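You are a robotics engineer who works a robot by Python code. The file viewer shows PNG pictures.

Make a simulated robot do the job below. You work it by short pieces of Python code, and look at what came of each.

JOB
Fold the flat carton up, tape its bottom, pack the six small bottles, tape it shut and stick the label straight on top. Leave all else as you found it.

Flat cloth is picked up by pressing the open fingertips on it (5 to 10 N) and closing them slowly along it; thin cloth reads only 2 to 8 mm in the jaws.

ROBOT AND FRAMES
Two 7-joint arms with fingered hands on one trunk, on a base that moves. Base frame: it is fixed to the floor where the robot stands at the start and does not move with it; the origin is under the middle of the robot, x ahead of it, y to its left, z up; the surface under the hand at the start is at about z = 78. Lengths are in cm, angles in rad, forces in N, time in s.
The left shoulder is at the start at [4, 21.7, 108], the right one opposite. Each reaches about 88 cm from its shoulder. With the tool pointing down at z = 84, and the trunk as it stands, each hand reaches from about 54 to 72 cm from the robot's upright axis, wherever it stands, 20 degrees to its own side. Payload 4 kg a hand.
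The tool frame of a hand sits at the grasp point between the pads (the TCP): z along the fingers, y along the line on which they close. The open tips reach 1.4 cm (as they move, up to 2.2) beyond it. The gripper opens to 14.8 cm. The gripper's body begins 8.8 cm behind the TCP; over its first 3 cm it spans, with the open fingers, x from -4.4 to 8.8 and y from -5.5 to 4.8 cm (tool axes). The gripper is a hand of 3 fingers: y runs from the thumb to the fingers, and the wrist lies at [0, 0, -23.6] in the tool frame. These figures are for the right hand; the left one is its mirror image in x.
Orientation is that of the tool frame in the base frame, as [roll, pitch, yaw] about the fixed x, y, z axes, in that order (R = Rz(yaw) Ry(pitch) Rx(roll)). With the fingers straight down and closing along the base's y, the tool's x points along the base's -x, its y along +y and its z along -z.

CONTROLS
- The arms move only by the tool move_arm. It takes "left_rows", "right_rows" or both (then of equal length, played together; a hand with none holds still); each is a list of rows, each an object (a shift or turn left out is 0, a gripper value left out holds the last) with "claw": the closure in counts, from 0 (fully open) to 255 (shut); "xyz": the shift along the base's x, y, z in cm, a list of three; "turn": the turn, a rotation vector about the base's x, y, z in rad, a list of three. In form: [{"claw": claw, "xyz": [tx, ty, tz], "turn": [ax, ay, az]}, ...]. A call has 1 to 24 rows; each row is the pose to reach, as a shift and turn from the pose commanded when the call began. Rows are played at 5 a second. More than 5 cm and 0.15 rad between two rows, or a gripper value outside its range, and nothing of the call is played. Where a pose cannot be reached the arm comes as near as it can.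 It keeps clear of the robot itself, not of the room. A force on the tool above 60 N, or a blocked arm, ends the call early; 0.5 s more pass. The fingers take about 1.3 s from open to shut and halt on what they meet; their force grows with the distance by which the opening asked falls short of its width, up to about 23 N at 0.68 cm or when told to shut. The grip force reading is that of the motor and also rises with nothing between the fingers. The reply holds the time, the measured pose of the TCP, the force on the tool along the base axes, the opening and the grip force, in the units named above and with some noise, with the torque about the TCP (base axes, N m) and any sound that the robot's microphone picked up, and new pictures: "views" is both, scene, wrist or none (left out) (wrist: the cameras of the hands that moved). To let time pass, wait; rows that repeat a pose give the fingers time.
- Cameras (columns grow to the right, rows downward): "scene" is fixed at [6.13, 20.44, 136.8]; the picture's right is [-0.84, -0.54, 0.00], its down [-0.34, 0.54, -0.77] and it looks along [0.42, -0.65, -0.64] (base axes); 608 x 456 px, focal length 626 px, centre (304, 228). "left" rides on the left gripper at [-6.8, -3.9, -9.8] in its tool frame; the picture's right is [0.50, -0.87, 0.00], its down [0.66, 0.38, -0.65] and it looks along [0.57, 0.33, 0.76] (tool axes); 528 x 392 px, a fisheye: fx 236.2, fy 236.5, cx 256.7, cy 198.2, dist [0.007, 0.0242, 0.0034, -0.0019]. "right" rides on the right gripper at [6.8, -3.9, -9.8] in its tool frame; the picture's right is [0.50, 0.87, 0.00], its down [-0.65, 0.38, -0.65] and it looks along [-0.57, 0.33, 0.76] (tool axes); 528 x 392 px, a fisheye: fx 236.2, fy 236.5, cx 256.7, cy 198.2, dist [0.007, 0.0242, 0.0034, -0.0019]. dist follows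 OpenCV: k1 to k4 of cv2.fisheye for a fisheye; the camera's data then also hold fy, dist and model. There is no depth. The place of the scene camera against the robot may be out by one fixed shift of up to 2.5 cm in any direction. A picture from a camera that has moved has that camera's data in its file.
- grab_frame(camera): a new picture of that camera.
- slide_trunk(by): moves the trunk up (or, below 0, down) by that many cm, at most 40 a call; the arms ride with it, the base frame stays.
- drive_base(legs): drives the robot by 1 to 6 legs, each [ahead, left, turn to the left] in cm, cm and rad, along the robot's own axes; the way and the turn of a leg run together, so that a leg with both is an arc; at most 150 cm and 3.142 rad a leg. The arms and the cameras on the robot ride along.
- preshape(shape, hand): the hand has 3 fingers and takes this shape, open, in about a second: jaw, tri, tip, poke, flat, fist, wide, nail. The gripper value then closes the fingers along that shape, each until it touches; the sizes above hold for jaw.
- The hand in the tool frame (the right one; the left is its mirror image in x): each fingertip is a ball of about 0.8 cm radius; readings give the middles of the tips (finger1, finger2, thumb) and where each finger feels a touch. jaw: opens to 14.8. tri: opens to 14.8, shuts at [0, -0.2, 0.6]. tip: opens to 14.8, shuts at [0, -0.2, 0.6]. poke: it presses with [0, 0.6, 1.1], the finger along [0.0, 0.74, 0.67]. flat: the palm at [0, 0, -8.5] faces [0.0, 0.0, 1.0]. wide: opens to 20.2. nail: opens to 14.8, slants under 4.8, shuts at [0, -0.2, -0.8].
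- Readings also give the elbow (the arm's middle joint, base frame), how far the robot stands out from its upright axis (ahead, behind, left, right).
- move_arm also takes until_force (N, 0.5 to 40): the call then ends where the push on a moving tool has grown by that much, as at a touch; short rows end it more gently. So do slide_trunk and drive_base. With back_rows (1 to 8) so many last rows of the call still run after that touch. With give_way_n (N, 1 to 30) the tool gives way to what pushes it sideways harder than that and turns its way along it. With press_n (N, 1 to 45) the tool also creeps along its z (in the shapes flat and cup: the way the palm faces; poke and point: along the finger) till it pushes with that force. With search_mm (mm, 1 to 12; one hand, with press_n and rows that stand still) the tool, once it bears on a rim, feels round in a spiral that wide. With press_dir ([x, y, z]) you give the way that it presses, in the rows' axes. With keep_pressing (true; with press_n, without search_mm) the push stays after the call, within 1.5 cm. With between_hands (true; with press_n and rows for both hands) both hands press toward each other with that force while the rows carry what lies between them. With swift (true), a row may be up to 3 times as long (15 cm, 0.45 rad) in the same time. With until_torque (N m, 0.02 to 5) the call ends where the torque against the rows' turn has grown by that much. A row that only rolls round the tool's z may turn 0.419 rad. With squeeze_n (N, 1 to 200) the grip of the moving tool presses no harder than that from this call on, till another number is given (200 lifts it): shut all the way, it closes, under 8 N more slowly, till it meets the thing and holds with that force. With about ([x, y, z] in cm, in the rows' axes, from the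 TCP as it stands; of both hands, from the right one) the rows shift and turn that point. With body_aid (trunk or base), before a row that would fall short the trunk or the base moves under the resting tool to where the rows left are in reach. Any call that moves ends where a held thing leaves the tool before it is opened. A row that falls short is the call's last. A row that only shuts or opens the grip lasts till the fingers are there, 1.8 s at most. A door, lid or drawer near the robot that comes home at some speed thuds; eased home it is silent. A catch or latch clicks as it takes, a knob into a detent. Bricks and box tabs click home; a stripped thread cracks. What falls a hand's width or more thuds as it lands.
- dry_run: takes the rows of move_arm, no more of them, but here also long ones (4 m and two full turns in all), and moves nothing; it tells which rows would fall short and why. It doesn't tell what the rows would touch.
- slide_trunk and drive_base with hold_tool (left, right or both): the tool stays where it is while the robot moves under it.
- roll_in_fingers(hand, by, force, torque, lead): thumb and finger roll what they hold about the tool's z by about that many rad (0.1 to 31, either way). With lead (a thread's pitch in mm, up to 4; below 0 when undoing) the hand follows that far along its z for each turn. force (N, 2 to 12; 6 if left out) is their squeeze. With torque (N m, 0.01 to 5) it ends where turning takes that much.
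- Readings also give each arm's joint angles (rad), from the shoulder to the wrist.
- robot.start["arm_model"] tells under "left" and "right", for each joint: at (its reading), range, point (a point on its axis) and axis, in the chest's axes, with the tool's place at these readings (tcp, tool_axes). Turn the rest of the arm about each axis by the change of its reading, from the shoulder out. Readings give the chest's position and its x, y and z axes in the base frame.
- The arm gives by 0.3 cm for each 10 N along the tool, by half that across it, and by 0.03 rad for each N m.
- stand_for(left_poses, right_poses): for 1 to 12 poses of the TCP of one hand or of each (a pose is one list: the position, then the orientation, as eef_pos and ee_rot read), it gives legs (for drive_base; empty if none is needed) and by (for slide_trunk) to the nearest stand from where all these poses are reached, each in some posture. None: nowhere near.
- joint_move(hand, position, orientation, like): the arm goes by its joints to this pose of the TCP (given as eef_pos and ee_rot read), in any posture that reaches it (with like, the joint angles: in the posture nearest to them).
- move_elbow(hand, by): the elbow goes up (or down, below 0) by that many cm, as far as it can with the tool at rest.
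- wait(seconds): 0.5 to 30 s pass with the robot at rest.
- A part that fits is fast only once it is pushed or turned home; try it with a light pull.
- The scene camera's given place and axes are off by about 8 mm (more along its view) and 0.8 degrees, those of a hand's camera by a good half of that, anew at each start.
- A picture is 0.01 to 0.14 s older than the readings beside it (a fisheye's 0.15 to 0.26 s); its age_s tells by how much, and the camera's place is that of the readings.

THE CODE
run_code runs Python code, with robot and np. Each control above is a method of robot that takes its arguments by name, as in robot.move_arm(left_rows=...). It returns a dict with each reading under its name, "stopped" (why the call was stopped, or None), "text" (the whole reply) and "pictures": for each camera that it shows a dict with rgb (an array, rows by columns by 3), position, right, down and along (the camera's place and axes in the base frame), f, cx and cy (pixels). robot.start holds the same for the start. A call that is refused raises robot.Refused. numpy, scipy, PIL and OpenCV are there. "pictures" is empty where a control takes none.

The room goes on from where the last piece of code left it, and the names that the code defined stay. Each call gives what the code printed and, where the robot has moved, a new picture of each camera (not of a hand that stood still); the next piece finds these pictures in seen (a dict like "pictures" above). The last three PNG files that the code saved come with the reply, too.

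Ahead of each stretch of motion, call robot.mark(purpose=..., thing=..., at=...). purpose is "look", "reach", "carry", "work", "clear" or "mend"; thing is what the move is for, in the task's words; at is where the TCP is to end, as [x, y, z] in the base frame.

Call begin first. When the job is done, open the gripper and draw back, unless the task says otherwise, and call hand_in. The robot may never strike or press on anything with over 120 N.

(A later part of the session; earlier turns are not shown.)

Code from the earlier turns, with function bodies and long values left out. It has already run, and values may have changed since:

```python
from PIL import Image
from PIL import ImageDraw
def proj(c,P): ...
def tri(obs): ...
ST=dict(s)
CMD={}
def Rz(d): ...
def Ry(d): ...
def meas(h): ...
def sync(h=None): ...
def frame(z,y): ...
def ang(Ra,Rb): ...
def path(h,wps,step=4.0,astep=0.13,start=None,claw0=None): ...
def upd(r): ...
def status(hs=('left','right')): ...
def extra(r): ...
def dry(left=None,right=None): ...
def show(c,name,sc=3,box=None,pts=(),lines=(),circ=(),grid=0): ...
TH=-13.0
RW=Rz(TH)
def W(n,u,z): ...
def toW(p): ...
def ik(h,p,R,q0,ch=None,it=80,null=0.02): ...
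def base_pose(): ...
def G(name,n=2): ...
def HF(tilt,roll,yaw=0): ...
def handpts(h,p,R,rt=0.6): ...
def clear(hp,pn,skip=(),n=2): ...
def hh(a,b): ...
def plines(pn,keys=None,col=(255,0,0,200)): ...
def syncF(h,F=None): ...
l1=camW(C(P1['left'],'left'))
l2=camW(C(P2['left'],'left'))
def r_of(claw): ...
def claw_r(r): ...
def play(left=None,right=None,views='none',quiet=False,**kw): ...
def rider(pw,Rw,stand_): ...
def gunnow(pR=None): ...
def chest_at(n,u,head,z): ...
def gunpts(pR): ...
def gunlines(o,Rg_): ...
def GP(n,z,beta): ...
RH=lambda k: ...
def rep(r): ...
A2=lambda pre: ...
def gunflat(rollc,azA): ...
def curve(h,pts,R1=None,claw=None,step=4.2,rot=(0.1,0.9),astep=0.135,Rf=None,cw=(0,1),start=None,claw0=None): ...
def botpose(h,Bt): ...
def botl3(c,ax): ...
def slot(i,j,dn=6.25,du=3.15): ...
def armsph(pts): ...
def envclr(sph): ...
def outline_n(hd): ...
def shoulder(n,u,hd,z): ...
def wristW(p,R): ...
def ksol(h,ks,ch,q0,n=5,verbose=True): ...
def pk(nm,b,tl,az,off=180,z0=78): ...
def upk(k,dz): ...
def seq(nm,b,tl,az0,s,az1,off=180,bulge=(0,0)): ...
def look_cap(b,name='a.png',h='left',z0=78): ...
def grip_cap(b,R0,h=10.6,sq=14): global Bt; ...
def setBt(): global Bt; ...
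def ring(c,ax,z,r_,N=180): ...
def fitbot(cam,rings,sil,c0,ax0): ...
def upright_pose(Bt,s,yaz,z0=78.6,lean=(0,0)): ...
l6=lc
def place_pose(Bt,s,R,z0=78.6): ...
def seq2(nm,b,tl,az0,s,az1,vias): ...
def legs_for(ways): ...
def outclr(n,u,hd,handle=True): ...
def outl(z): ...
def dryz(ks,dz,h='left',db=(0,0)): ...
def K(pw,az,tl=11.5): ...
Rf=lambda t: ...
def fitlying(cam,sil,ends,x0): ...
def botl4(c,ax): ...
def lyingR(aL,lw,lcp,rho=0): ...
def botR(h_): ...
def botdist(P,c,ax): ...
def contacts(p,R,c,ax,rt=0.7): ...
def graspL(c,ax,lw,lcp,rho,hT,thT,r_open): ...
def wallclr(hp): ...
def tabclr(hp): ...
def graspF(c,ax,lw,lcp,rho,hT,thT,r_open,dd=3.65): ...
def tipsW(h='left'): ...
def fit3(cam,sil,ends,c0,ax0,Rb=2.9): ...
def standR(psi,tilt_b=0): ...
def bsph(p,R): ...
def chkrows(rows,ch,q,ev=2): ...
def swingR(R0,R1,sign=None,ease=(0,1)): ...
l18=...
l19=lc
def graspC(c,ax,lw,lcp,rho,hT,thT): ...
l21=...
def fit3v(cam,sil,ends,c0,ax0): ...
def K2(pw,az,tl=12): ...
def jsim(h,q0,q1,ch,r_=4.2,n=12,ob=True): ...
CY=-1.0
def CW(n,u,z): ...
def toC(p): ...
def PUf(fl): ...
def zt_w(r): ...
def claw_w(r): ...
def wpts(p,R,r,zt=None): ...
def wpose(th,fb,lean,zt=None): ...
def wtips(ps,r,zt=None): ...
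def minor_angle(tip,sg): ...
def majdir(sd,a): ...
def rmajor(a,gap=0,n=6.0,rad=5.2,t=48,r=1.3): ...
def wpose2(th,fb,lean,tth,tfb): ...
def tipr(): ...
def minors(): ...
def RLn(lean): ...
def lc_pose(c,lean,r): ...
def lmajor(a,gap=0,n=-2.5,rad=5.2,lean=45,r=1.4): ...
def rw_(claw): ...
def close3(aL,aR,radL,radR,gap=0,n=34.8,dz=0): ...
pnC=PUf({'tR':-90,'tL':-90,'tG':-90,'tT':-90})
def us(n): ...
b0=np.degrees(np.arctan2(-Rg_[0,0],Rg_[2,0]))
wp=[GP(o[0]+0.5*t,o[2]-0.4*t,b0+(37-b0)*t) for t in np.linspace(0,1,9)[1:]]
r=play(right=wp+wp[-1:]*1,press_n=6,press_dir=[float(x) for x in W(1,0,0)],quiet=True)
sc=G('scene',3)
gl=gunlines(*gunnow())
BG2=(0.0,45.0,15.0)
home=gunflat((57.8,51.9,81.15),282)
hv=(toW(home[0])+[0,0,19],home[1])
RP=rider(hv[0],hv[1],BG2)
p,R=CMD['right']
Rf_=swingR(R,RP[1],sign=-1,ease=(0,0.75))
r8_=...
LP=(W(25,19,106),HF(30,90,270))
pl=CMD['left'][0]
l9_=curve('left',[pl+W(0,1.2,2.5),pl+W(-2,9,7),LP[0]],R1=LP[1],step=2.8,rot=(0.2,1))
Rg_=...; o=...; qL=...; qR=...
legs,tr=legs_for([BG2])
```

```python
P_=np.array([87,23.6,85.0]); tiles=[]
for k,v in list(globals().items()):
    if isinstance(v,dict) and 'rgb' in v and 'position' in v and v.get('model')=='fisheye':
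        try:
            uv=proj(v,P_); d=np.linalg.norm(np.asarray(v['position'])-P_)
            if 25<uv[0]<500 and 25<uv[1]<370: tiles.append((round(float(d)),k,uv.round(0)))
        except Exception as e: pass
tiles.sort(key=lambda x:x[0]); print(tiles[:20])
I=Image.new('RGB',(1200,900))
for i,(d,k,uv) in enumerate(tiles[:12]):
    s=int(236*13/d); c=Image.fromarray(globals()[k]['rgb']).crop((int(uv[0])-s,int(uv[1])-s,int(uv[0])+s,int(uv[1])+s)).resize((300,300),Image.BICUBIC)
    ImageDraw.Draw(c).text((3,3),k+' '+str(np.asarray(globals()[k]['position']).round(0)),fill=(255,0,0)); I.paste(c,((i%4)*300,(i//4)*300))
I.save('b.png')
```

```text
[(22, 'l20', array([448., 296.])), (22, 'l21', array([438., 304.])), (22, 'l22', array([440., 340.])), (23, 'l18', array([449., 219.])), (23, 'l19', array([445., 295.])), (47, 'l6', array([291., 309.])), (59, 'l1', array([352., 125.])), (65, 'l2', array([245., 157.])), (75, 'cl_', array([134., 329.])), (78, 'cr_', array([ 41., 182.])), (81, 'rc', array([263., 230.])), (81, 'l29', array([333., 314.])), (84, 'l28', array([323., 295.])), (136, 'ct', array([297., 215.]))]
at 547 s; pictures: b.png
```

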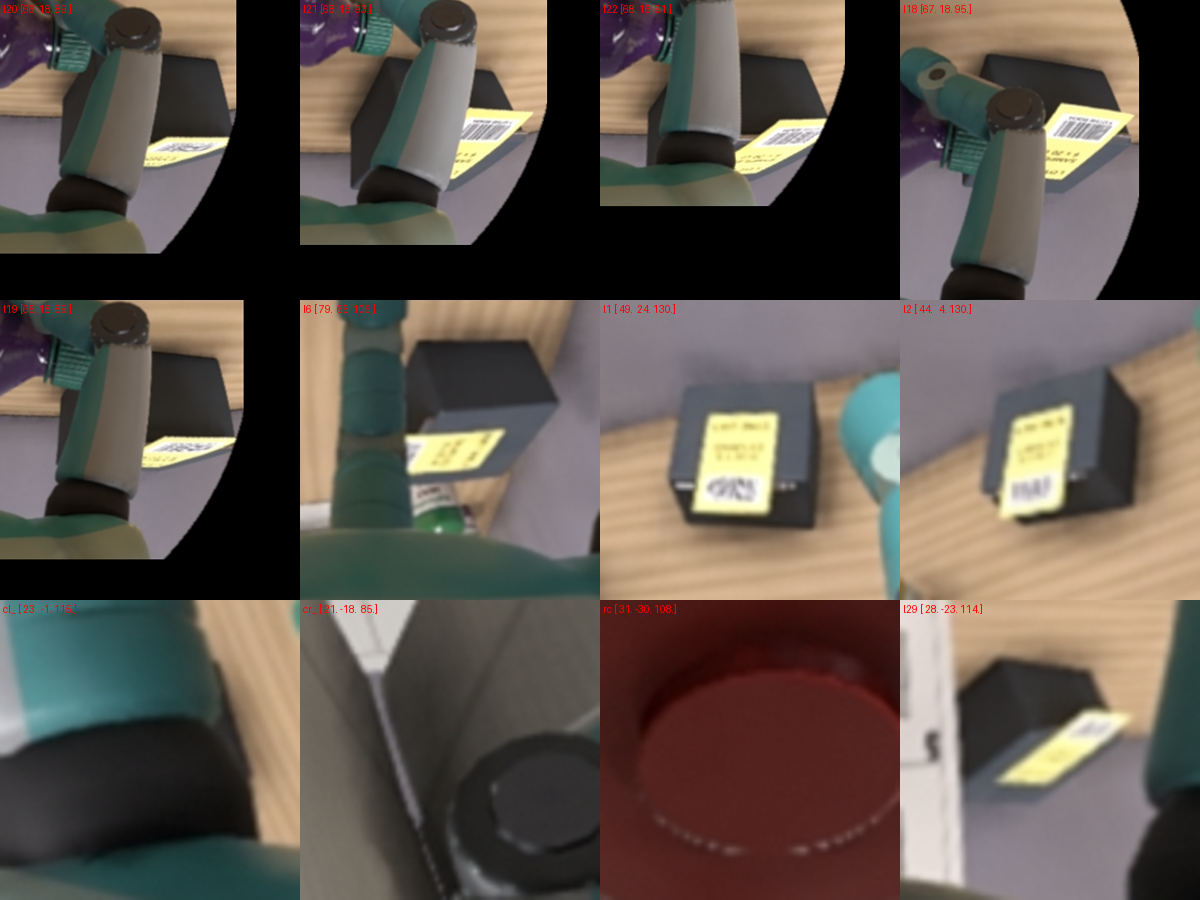

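```python
p,R=CMD['right']
r8_=curve('right',[p+W(-2.8,0,0.6),p+W(-3.4,0,6),W(27.5,-19,110),W(34.5,-15,107.5),RP[0]],Rf=Rf_,step=2.6,rot=(0.24,0.98),astep=0.145)
print(len(r8_),min(min(c[0] for c,r_,n_ in RH(q)) for q in r8_),min(clear(RH(q),pnC,n=1)[0] for q in r8_[3:]))
robot.mark(purpose='carry',thing='tape gun, back to where it lay',at=[float(x) for x in home[0]])
r=play(left=l9_,right=r8_); rep(r)
sc=G('scene',3); rc=G('right',2); lc=G('left',2); gl=gunlines(*gunnow())
show(sc,'a.png',3,box=(150,60,520,400),lines=gl); show(rc,'c.png',2)
```

```text
30 7.780372955908714 (0.5, 'roller', 'tT')
   > right_touch: [[5.1, 2.92, 0.62], [-3.86, 2.52, 0.66], [0.09, -5.34, 0.62]]
   > left joints allow a turn about the tool's z of: [1.745, -4.712]
   > right joints allow a turn about the tool's z of: [1.745, -4.712]
   > right_touch: [[5.09, 2.98, 0.62], [-4.03, 2.63, 0.61], [0.1, -5.18, 0.53]]
   > left joints allow a turn about the tool's z of: [1.745, -4.712]
   > right joints allow a turn about the tool's z of: [3.142, -3.142]
left p [ 28.73  12.56 105.67] z [-0.12 -0.48 -0.87] y [ 0.19  0.85 -0.49] F [-0.2, 0.8, -0.2] T [-0.01, 0.03, 0.01] gap 1.34 gf 0.0 q [1.257, 0.962, -0.792, 1.944, -1.951, 2.079, -1.253] err 0.48 0.010
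right p [ 35.76 -19.86  99.89] z [-0.01 -0.   -1.  ] y [-1.    0.05  0.01] F [-0.1, 0.6, -3.5] T [0.11, 0.01, -0.01] gap 9.81 gf 23.4 q [1.681, 0.302, -1.538, 1.283, -2.175, 2.049, 0.115] err 0.17 0.006
roller [ 45.71  -1.19 100.13] beta 86.2 Fr [-0.2  0.6  0.4] Tr [ 0.1   0.03 -0.01] Fl [-0.4  0.7 -0.2] gf 23.4 None
at 556 s; pictures: scene, right, left, a.png, c.png
```

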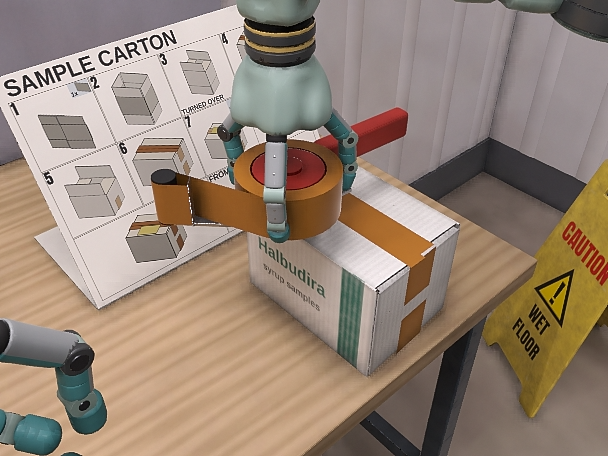

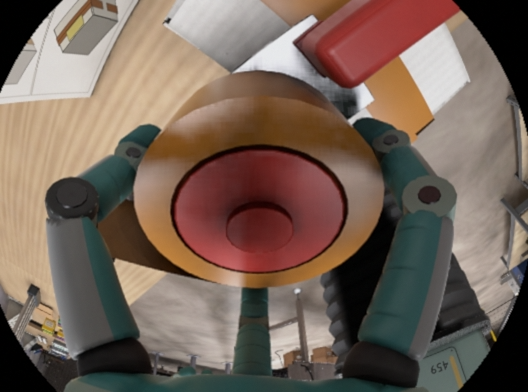

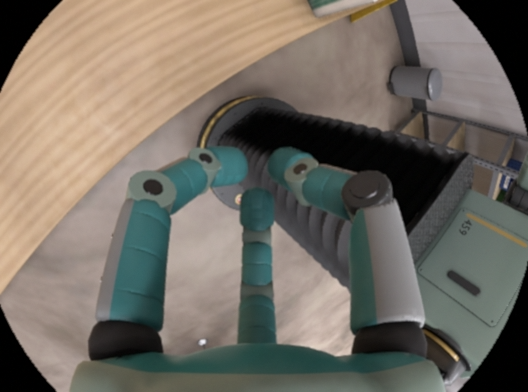

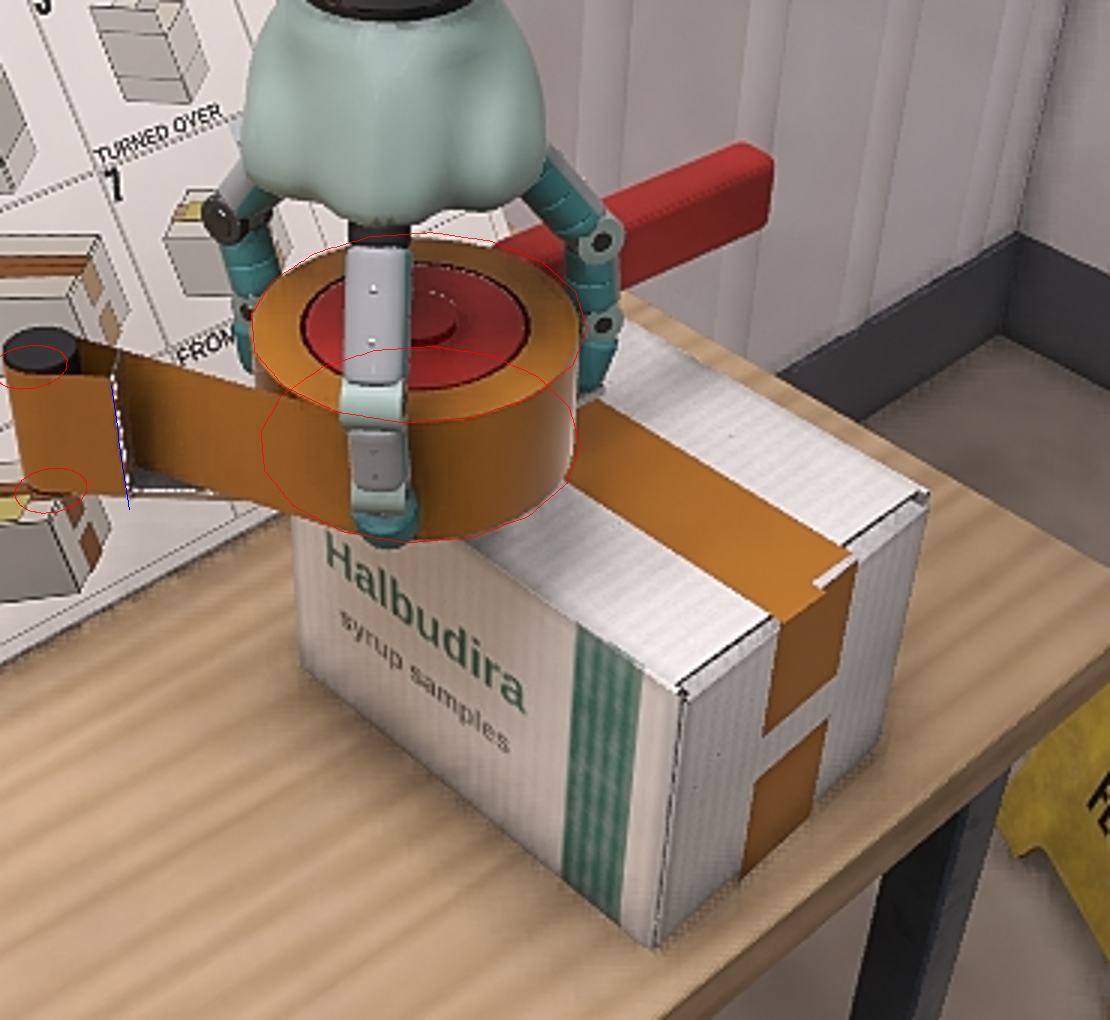

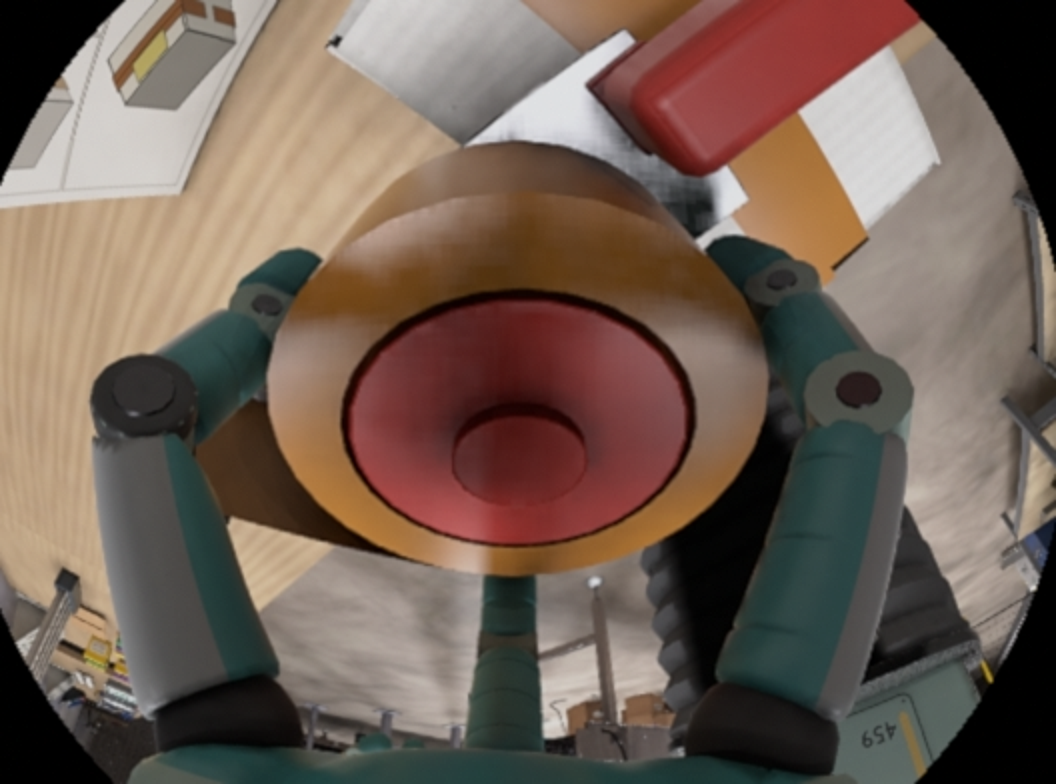

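```python
legs,tr=legs_for([BG2])
r=robot.drive_base(legs=legs); upd(r); sync(); extra(r); b,h=base_pose(); print(toW(b),np.degrees(h)-TH,r['stopped']); status()
print(toW(CMD['right'][0]),toW(home[0]),np.degrees(ang(CMD['right'][1],home[1])))
rc=G('right',2); lc=G('left',2); sc=G('scene',1)
hl_=gunlines(*gunnow(home))
show(lc,'b.png',2,lines=hl_); show(rc,'c.png',2,lines=hl_)
l1v=l1; show(l1,'a.png',4,box=(150,200,400,330),lines=hl_)
```

```text
> right_touch: [[5.06, 2.97, 0.55], [-4.0, 2.53, 0.6], [0.15, -5.22, 0.68]]
[ 0.37 44.26  0.  ] 15.062648062470963 None
left p [ 53.27  66.33 105.66] z [ 0.02 -0.49 -0.87] y [-0.04  0.87 -0.49] F [0.1, 0.9, 0.4] T [0.0, -0.02, -0.01] gap 1.34 gf 0.1 q [1.258, 0.96, -0.796, 1.946, -1.957, 2.077, -1.253] err 0.00 0.000
right p [68.45 36.98 99.96] z [-0.01 -0.   -1.  ] y [-0.98 -0.22  0.01] F [0.4, -1.0, -3.6] T [0.06, 0.05, -0.03] gap 9.81 gf 22.8 q [1.682, 0.302, -1.538, 1.281, -2.175, 2.051, 0.113] err 0.00 0.000
[58.38 51.43 99.96] [57.83 52.   80.88] 0.5958567967674006
at 560 s; pictures: scene, right, left, b.png, c.png, a.png
```

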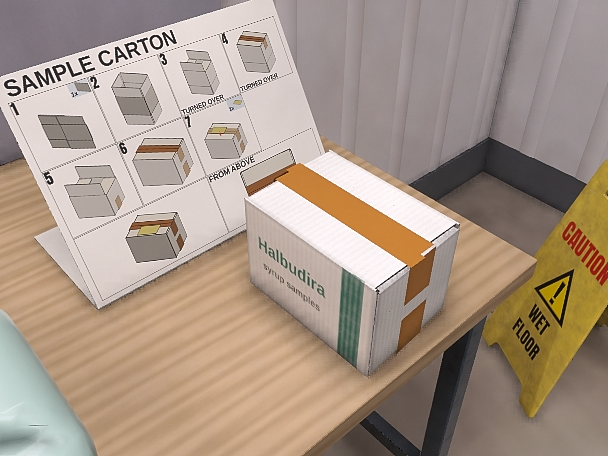

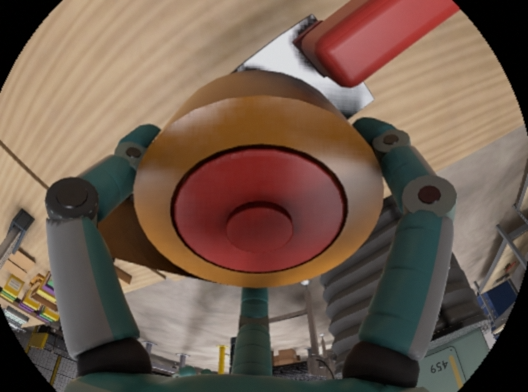

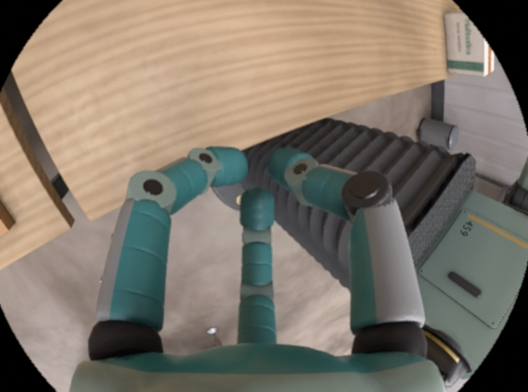

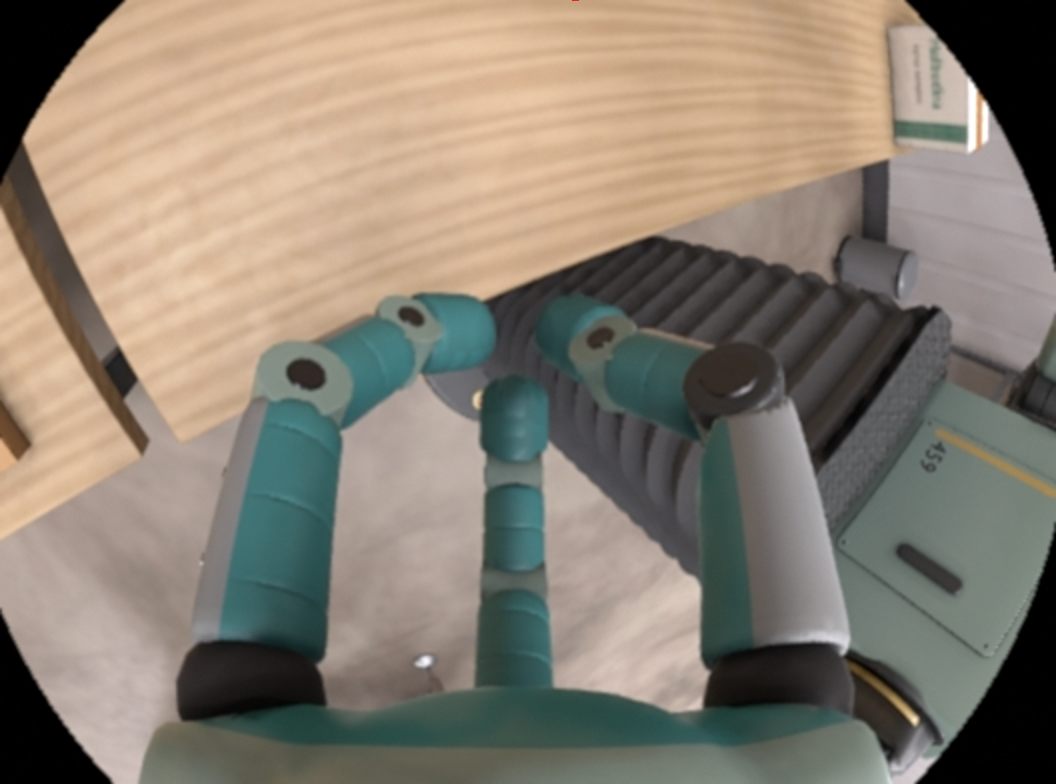

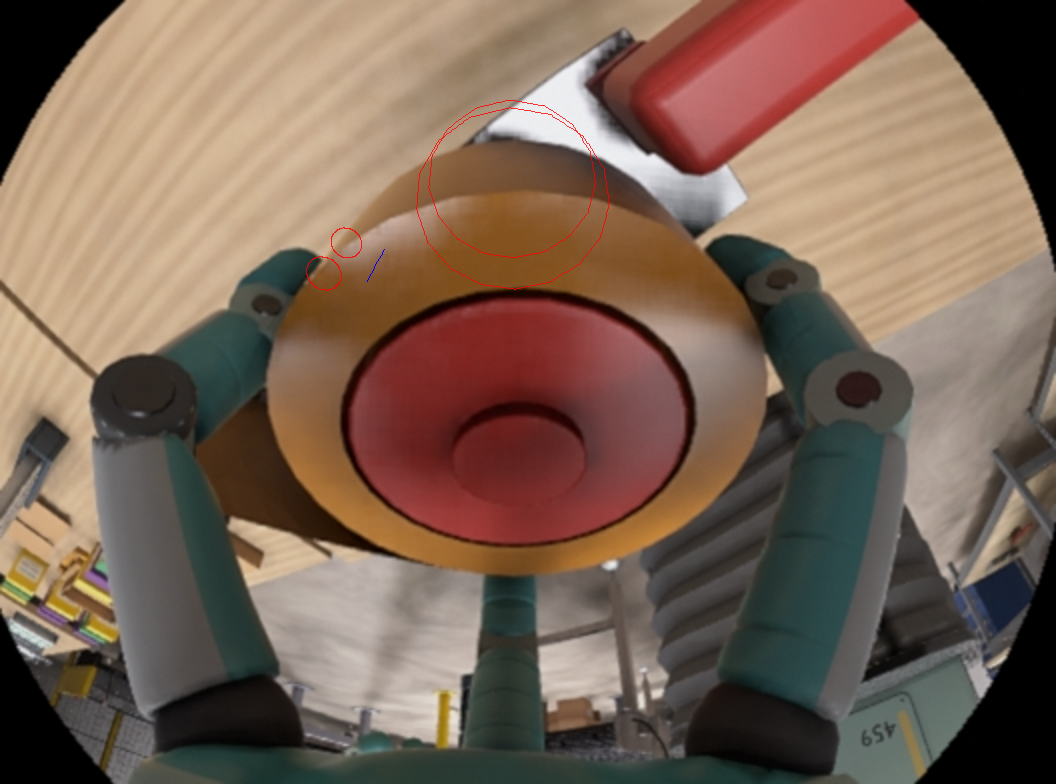

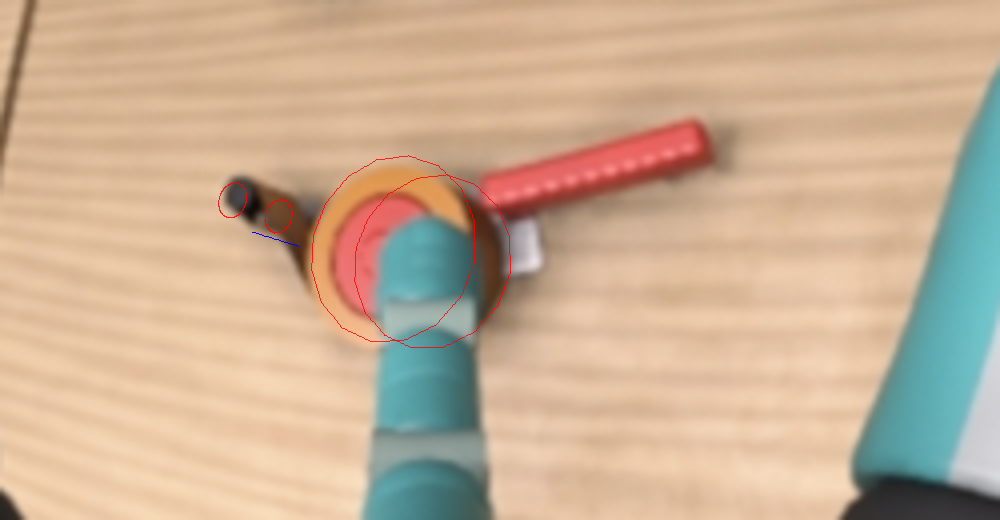

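```python
r=play(right=path('right',[(home[0]+[0,0,5],home[1],255),(home[0]+[0,0,1.4],home[1],255,2)],step=3.6),quiet=True); rep(r)
r=play(right=path('right',[(home[0]+[0,0,-1.2],home[1],255)],step=0.3),until_force=3,quiet=True); rep(r); status(['right']); print(toW(meas('right')[0]))
for k in ('l1','l2','l6','l18','l21','l22','l19'):
    c=globals()[k]; print(k,np.asarray(c['position']).round(1),proj(c,np.array([87,23.6,85.0])).round(0))
show(l1,'a.png',10,box=(310,85,400,165),grid=10); show(l2,'b.png',10,box=(205,115,295,195),grid=10); show(l18,'c.png',6,box=(390,130,528,280),grid=10)
```

```text
roller [61.41 63.21 82.6 ] beta -88.8 Fr [-0.4  0.1  0.5] Tr [ 0.08  0.01 -0.01] Fl [ 1.2 -0.7 -0.2] gf 23.1 None
STOPPED stopped in row 8 (right hand): the force on the tool changed by as much as was asked; the commanded pose now lies on the row's line, as far along as the tool got 
roller [61.34 63.31 81.02] beta -88.4 Fr [-0.3  0.9  0.6] Tr [-0.03 -0.03  0.02] Fl [-0.5 -0.8 -0.2] gf 22.6 stopped in row 8 (right hand): the force on the tool changed by as much as was asked; the commanded pose now lies on the row's line, as far along as the tool got
right p [67.9  37.59 80.79] z [-0.01 -0.01 -1.  ] y [-0.98 -0.21  0.01] F [-0.1, 0.9, -3.3] T [-0.04, -0.02, 0.02] gap 9.8 gf 22.6 q [1.344, 0.274, -1.576, 1.237, -2.293, 1.735, 0.272] err 0.00 0.000
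[57.7  51.9  80.79]
l1 [ 48.6  23.9 129.7] [352. 125.]
l2 [ 43.8   4.1 129.8] [245. 157.]
l6 [ 78.6  64.6 105.8] [291. 309.]
l18 [67.1 17.6 95.1] [449. 219.]
l21 [67.9 15.6 93.5] [438. 304.]
l22 [67.6 15.8 90.6] [440. 340.]
l19 [65.3 18.2 88.8] [445. 295.]
at 564 s; pictures: scene, right, a.png, b.png, c.png
```

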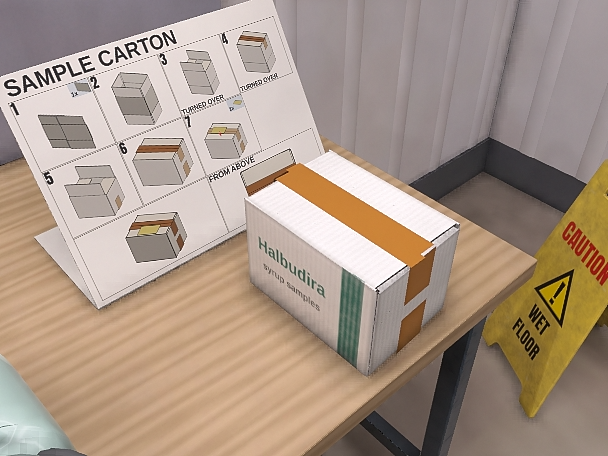

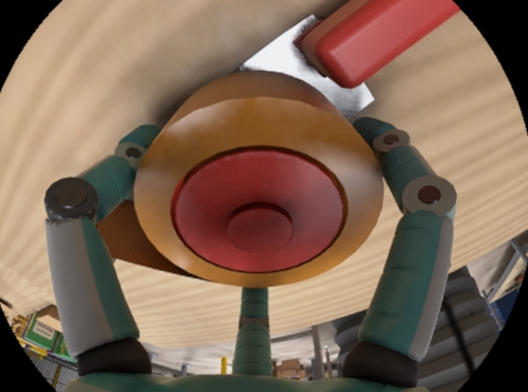

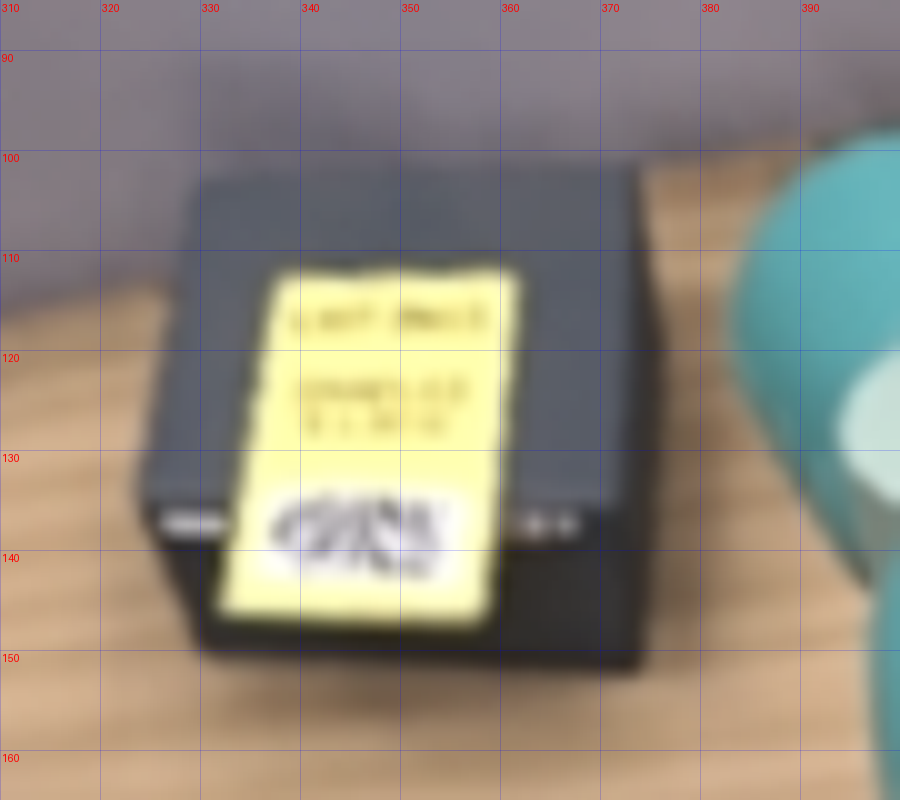

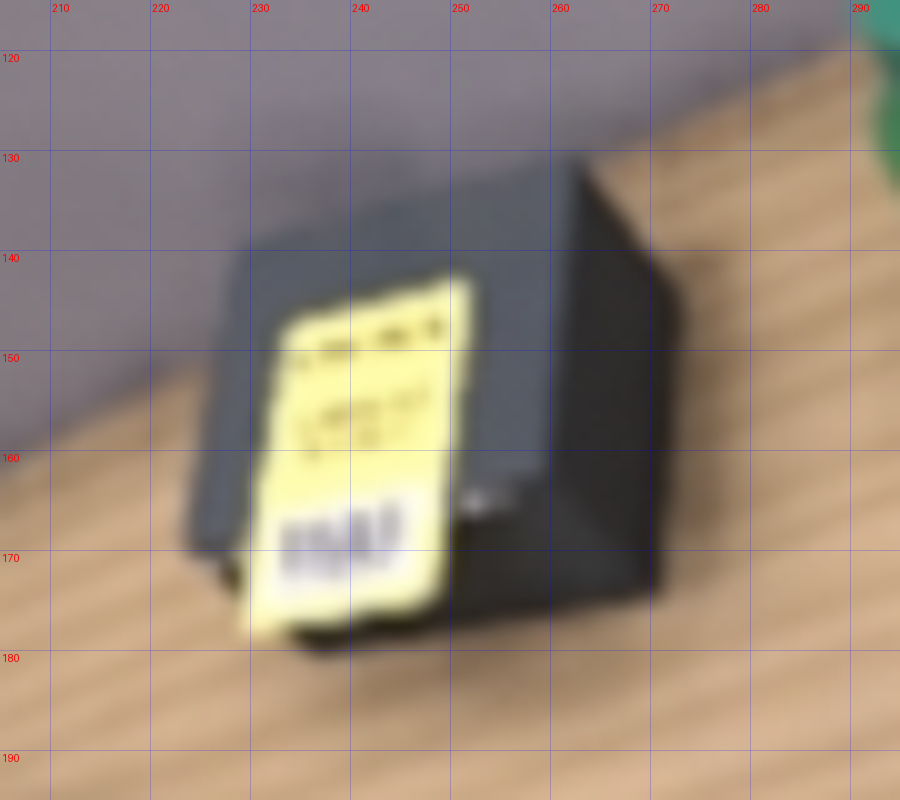

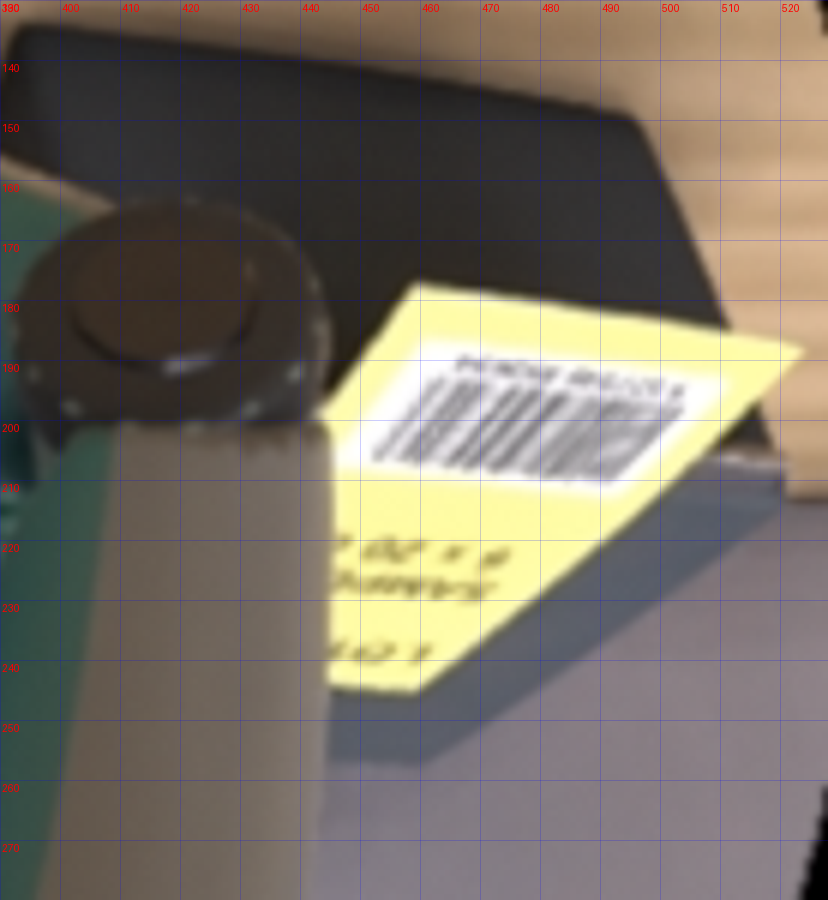

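```python
LC={'fl':tri([(l1,337.5,112.3),(l2,233,147),(l18,460,245.3)]),'fr':tri([(l1,362,112),(l2,252,142.3)]),'nr':tri([(l1,358.7,147.5),(l2,249,175.5),(l18,458.5,177)]),'nl':tri([(l1,331.7,146.3),(l2,229,178.7),(l18,524,188.3)])}
for k,v in LC.items(): print(k,v)
print('box top fl',tri([(l1,329,102.5),(l2,228.5,139.5),(l18,461,257.5)]),'nl',tri([(l1,323.3,134.5),(l2,223.3,170.3),(l18,521,210)]))
print('bot nl',tri([(l1,330.3,150.3),(l2,236,180.7),(l18,496,149.5)]),'nr',tri([(l1,374,152.5),(l2,271,174.7),(l18,392,134)]))
def lablines(c,yaw,L=10,Wd=6,R=None):
    R=Rz(yaw) if R is None else R; P=[np.array(c)+R@np.array([a*L/2,b*Wd/2,0]) for a,b in ((1,1),(1,-1),(-1,-1),(-1,1))]
    return [(P[i],P[(i+1)%4]) for i in range(4)]
ll=[(LC[a][0],LC[b][0]) for a,b in (('fl','fr'),('fr','nr'),('nr','nl'),('nl','fl'))]
show(l6,'a.png',8,box=(240,260,350,360),lines=ll,grid=10); show(l19,'b.png',7,box=(400,220,528,350),lines=ll,grid=10); show(l21,'c.png',7,box=(400,230,528,360),lines=ll,grid=10)
```

```text
fl (array([92.06, 26.14, 85.56]), [0.7, 0.8, 2.3])
fr (array([89.77, 20.22, 85.86]), [0.5, 0.5])
nr (array([80.13, 23.14, 85.39]), [1.1, 0.5, 5.3])
nl (array([82.49, 29.26, 85.07]), [1.2, 0.5, 5.2])
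box top fl (array([96.59, 27.59, 85.28]), [0.7, 0.2, 2.2]) nl (array([86.56, 30.89, 84.82]), [0.3, 0.6, 2.6])
bot nl (array([86.57, 30.85, 77.87]), [0.5, 0.8, 2.1]) nr (array([82.4 , 19.45, 78.58]), [1.1, 0.6, 4.2])
at 564 s; pictures: a.png, b.png, c.png
```

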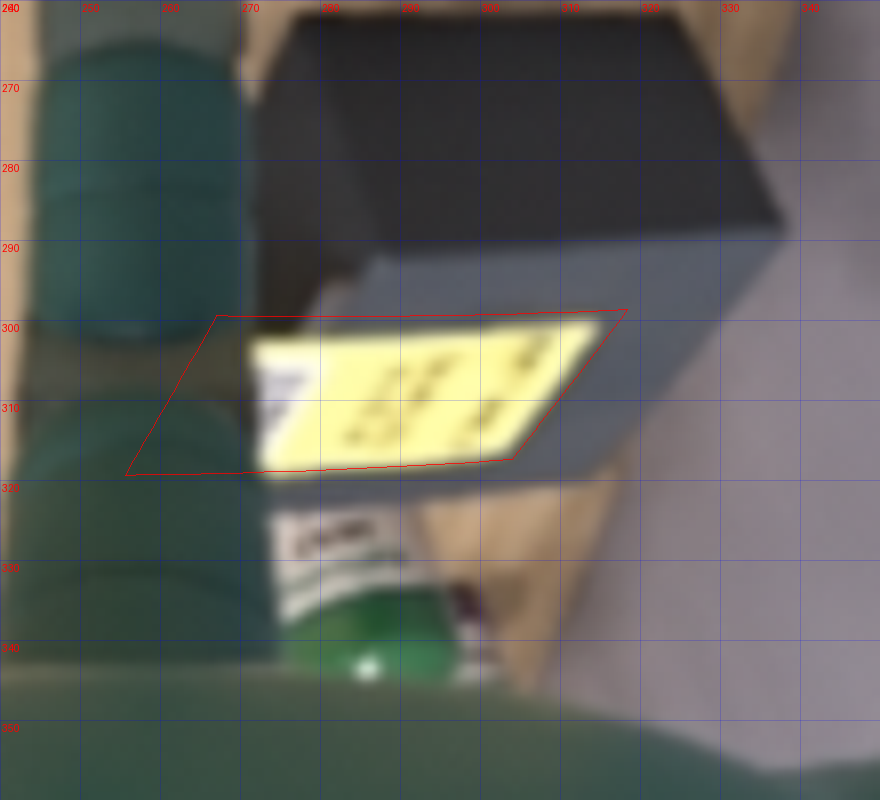

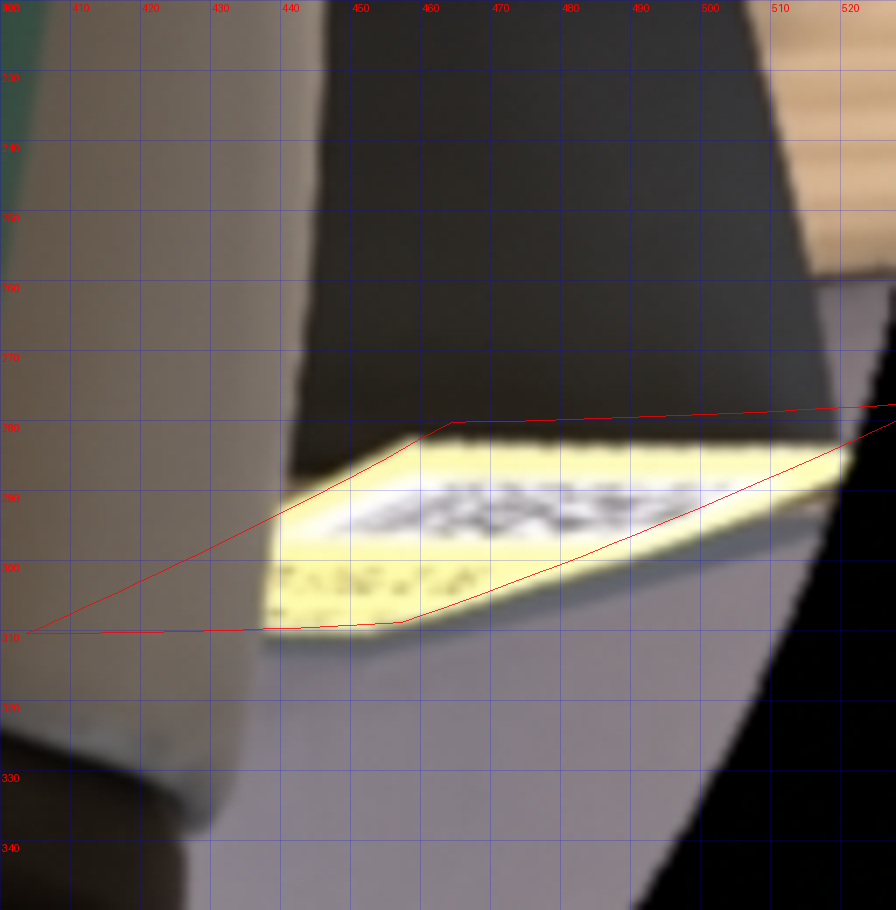

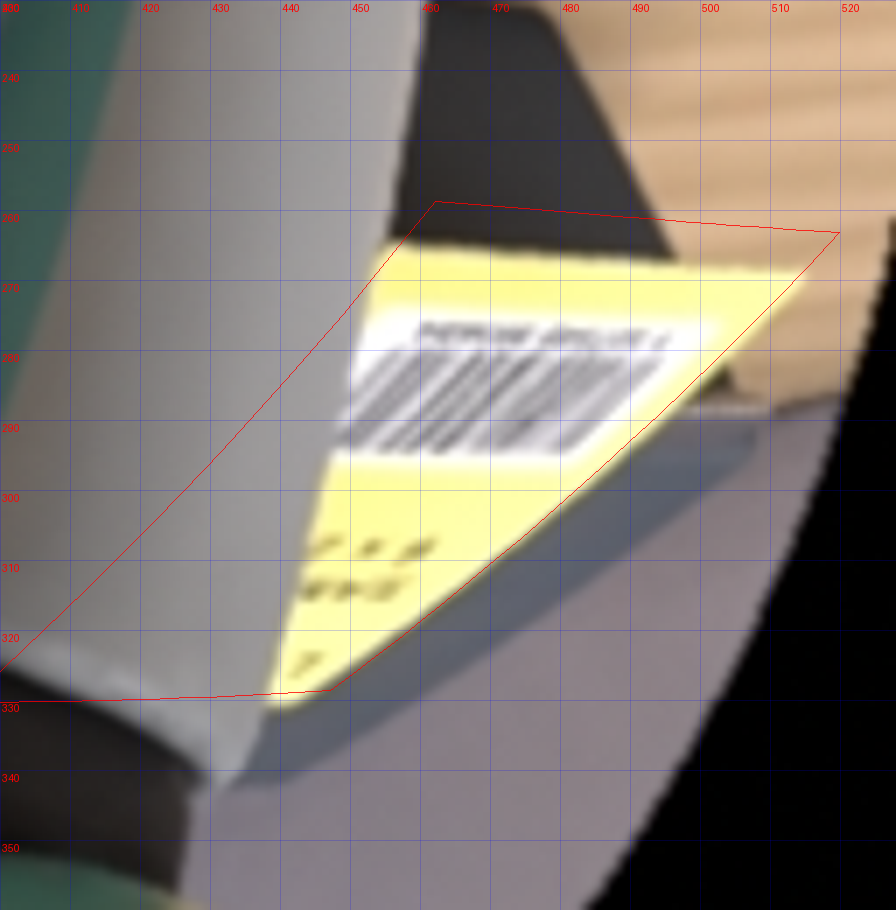

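```python
LAB=dict(c=np.array([86.3,24.6,85.35]),yaw=-18.0,L=10.0,W=6.2)
def RP_(az,pitch): 
    a,p=np.radians(az),np.radians(pitch); z=np.array([np.cos(a)*np.cos(p),np.sin(a)*np.cos(p),-np.sin(p)]); return RW@frame(z,[0,0,-1])
def labgrip(az=0,pitch=7,inside=1.25,back=0,dz=0):
    R=RP_(az,pitch); pt=LAB['c']+Rz(LAB['yaw'])@np.array([-LAB['L']/2+inside-back,0,0])+[0,0,dz]
    return W(*pt)-R@np.array([0,-0.25,0.6]),R
GUNH=gunpts(home)
gp0=labgrip(); gpre=labgrip(back=5.5,dz=0.6,pitch=12)
p,R=CMD['right']; p0=p+[0,0,-0.25]
Rf_=swingR(R,gpre[1])
r9_=curve('right',[p0+[0,0,6],W(60,49,93),W(67,40,95),W(73.5,31,90.5),gpre[0]],Rf=Rf_,claw=claw_r(2.6),step=3.0,rot=(0.12,0.92),cw=(0.25,0.8),start=(p0,R),claw0=claw_r(7.3))
q=np.array(ST['right_joint angles'])
for i,ps in enumerate(r9_+[gp0+(claw_r(2.4),)]):
    q,ep,er,pts=ik('right',ps[0],ps[1],q); hr=handpts('right',ps[0],ps[1],r_of(ps[2]))
    if i%2==0 or i>=len(r9_)-1: print(i,toW(ps[0]).round(0),q.round(1),'%.1f'%ep,'elb',toW(pts[3]).round(0),hh(hr+armsph(pts),GUNH),tabclr(hr+armsph(pts)))
dry(right=r9_+[gp0+(claw_r(2.4),)])
# placement
def placeR(pitch=20,delta=18,uoff=3.6,dz=0,inside=1.25):
    Rl=Rz(CY)@Ry(pitch); far=CW(5.0,uoff,0.47+dz); pt=far-Rl@np.array([10-inside,0,0]); R=RW@Rl@RW.T@RP_(delta,0)
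    return W(*pt)-R@np.array([0,-0.25,0.6]),R
def pinL(n=3.7,u=3.6,z=0.9,r=1.4,tilt=22,taz=-25,yaz=180):
    R=HF(tilt,yaz,taz); return W(*CW(n,u,z+0.9))-R@np.array([0,r/2,0.6]),R
pr=placeR(); pl=pinL(); print(toW(pr[0]),wristW(*pr),toW(pl[0]),wristW(*pl),hh(handpts('right',*pr,1.1),handpts('left',*pl,1.4)),clear(handpts('right',*pr,1.6),pnC,n=1))
for st in [(-20,-5,0),(-22,-10,0),(-14,10,-25),(-18,4,-12)]:
    ch=chest_at(st[0],st[1],st[2],116.7); print(st)
    ksol('right',[('up',pr[0]+[0,0,10],pr[1]),('place',*pr)],ch,q); ksol('left',[('pin',*pl)],ch,ST['left_joint angles'])
```

```text
tilt 78 roll 25
0 [58. 52. 83.] [ 1.4  0.3 -1.6  1.2 -2.2  1.7  0.3] 0.0 elb [ 46.  27. 111.] (0.1, 'fa2', 'roll') (3.9, 'fb2')
2 [58. 51. 89.] [ 1.5  0.3 -1.7  1.4 -2.2  1.7  0.5] 0.0 elb [ 47.  25. 116.] (2.6, 'fb2', 'roll') (9.0, 'fb2')
4 [61. 48. 93.] [ 1.7  0.4 -1.8  1.7 -2.3  1.6  0.7] 0.0 elb [ 46.  21. 120.] (3.1, 'fb2', 'roll') (12.1, 'fb2')
6 [64. 44. 95.] [ 1.7  0.5 -1.9  1.8 -2.5  1.5  1. ] 0.0 elb [ 46.  18. 122.] (5.0, 'fb2', 'roll') (13.1, 'fb2')
8 [68. 39. 95.] [ 1.8  0.6 -2.1  1.9 -2.8  1.4  1.2] 0.0 elb [ 45.  14. 122.] (9.1, 'fb2', 'handle') (13.5, 'fb2')
10 [71. 34. 93.] [ 1.9  0.5 -2.5  1.9 -2.8  1.3  1.9] 4.9 elb [ 45.  17. 126.] (8.6, 'fb1', 'handle') (12.2, 'fb2')
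12 [74. 30. 90.] [ 1.9  0.4 -2.5  1.9 -2.8  1.4  2.3] 8.8 elb [ 46.  22. 124.] (6.0, 'fb0', 'handle') (9.6, 'fb1')
14 [77. 27. 86.] [ 1.7  0.3 -2.5  1.7 -2.8  1.4  2.4] 11.7 elb [ 47.  24. 120.] (3.6, 'palm', 'handle') (5.2, 'fa0')
15 [82. 26. 85.] [ 1.6  0.3 -2.5  1.4 -2.8  1.3  2.5] 11.5 elb [ 47.  25. 116.] (4.6, 'body', 'handle') (4.1, 'fa0')
right hand would fall short: row 11, 12, 13, 14, 15, 16 (row 11: joint 3, 5 at its end (1 is at the shoulder); short by 3.0 cm and 0.122 rad; another posture of the arm reaches the last pose; with body_aid the robot looks for a place from which the rows are in reach)
right fingertips at the last pose, as now bent (base frame): [[84.9, 1.2, 81.8], [87.1, 10.9, 82.2], [87.1, 6.3, 90.7]]
[ 35.27 -17.87  95.12] [ 14.05 -24.79 102.8 ] [ 43.27 -17.7   94.29] [ 35.25 -13.96 116.18] (3.0, 'th1', 'fa0') [(0.6, 'fa0', 'tG')]
(-20, -5, 0)
up       [ 2.26  0.43 -2.55  2.49 -2.84  1.55  2.11] err 12.8 0.70 mg 0.02 j3 elb [ 12. -40. 137.] (53.1, 'wrist', 'board') (30.9, 'fa2', 'board')
place    [ 2.13 -0.38 -2.55  2.49 -2.84  1.8   2.96] err 13.7 0.66 mg 0.02 j2 elb [ 14. -11. 133.] (56.3, 'wrist', 'board') (26.1, 'fa2', 'board')
pin      [ 1.38 -0.15 -1.2   0.98 -2.72  1.78  0.5 ] err 0.0 0.00 mg 0.14 j5 elb [ 19.   9. 111.] (32.5, 'wrist', 'board') (17.7, 'th2', 'board')
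(-22, -10, 0)
up       [ 2.26  0.24 -2.55  2.43 -2.84  1.5   2.23] err 12.5 0.61 mg 0.02 j3 elb [ 11. -38. 138.] (53.8, 'wrist', 'board') (30.9, 'fa2', 'board')
place    [ 2.12 -0.23 -2.55  2.39 -2.84  1.67  2.71] err 11.3 0.62 mg 0.02 j3 elb [ 13. -21. 133.] (54.6, 'wrist', 'board') (26.1, 'fa2', 'board')
pin      [ 1.36 -0.05 -1.15  1.03 -2.74  1.8   0.41] err 0.0 0.00 mg 0.12 j5 elb [ 18.   7. 110.] (32.5, 'wrist', 'board') (17.7, 'th2', 'board')
(-14, 10, -25)
up       [ 1.29  0.81 -1.36  2.17 -2.84  0.84  0.86] err 0.0 0.00 mg 0.03 j5 elb [ -6. -45. 110.] (49.4, 'wrist', 'board') (30.9, 'fa2', 'board')
place    [ 0.7   0.66 -0.88  2.07 -2.82  0.86  0.35] err 0.0 0.00 mg 0.04 j5 elb [ -9. -39.  95.] (44.5, 'wrist', 'board') (26.1, 'fa2', 'board')
pin      [ 1.41  0.1  -1.31  1.28 -2.77  1.93  0.91] err 0.0 0.00 mg 0.09 j5 elb [ 32.  13. 112.] (32.5, 'wrist', 'board') (17.7, 'th2', 'board')
(-18, 4, -12)
up       [ 0.95  0.78 -0.91  2.28 -2.84  1.25  0.59] err 3.2 0.16 mg 0.02 j5 elb [ -0. -46. 102.] (49.6, 'wrist', 'board') (30.9, 'fa2', 'board')
place    [ 0.42  0.5  -0.47  2.19 -2.84  1.19  0.09] err 3.7 0.19 mg 0.02 j5 elb [ -6. -37.  88.] (44.8, 'wrist', 'board') (26.1, 'fa2', 'board')
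pin      [ 1.39 -0.08 -1.24  1.04 -2.76  1.83  0.67] err 0.0 0.00 mg 0.10 j5 elb [ 24.  11. 111.] (32.5, 'wrist', 'board') (17.7, 'th2', 'board')
at 564 s; pictures: scene
```

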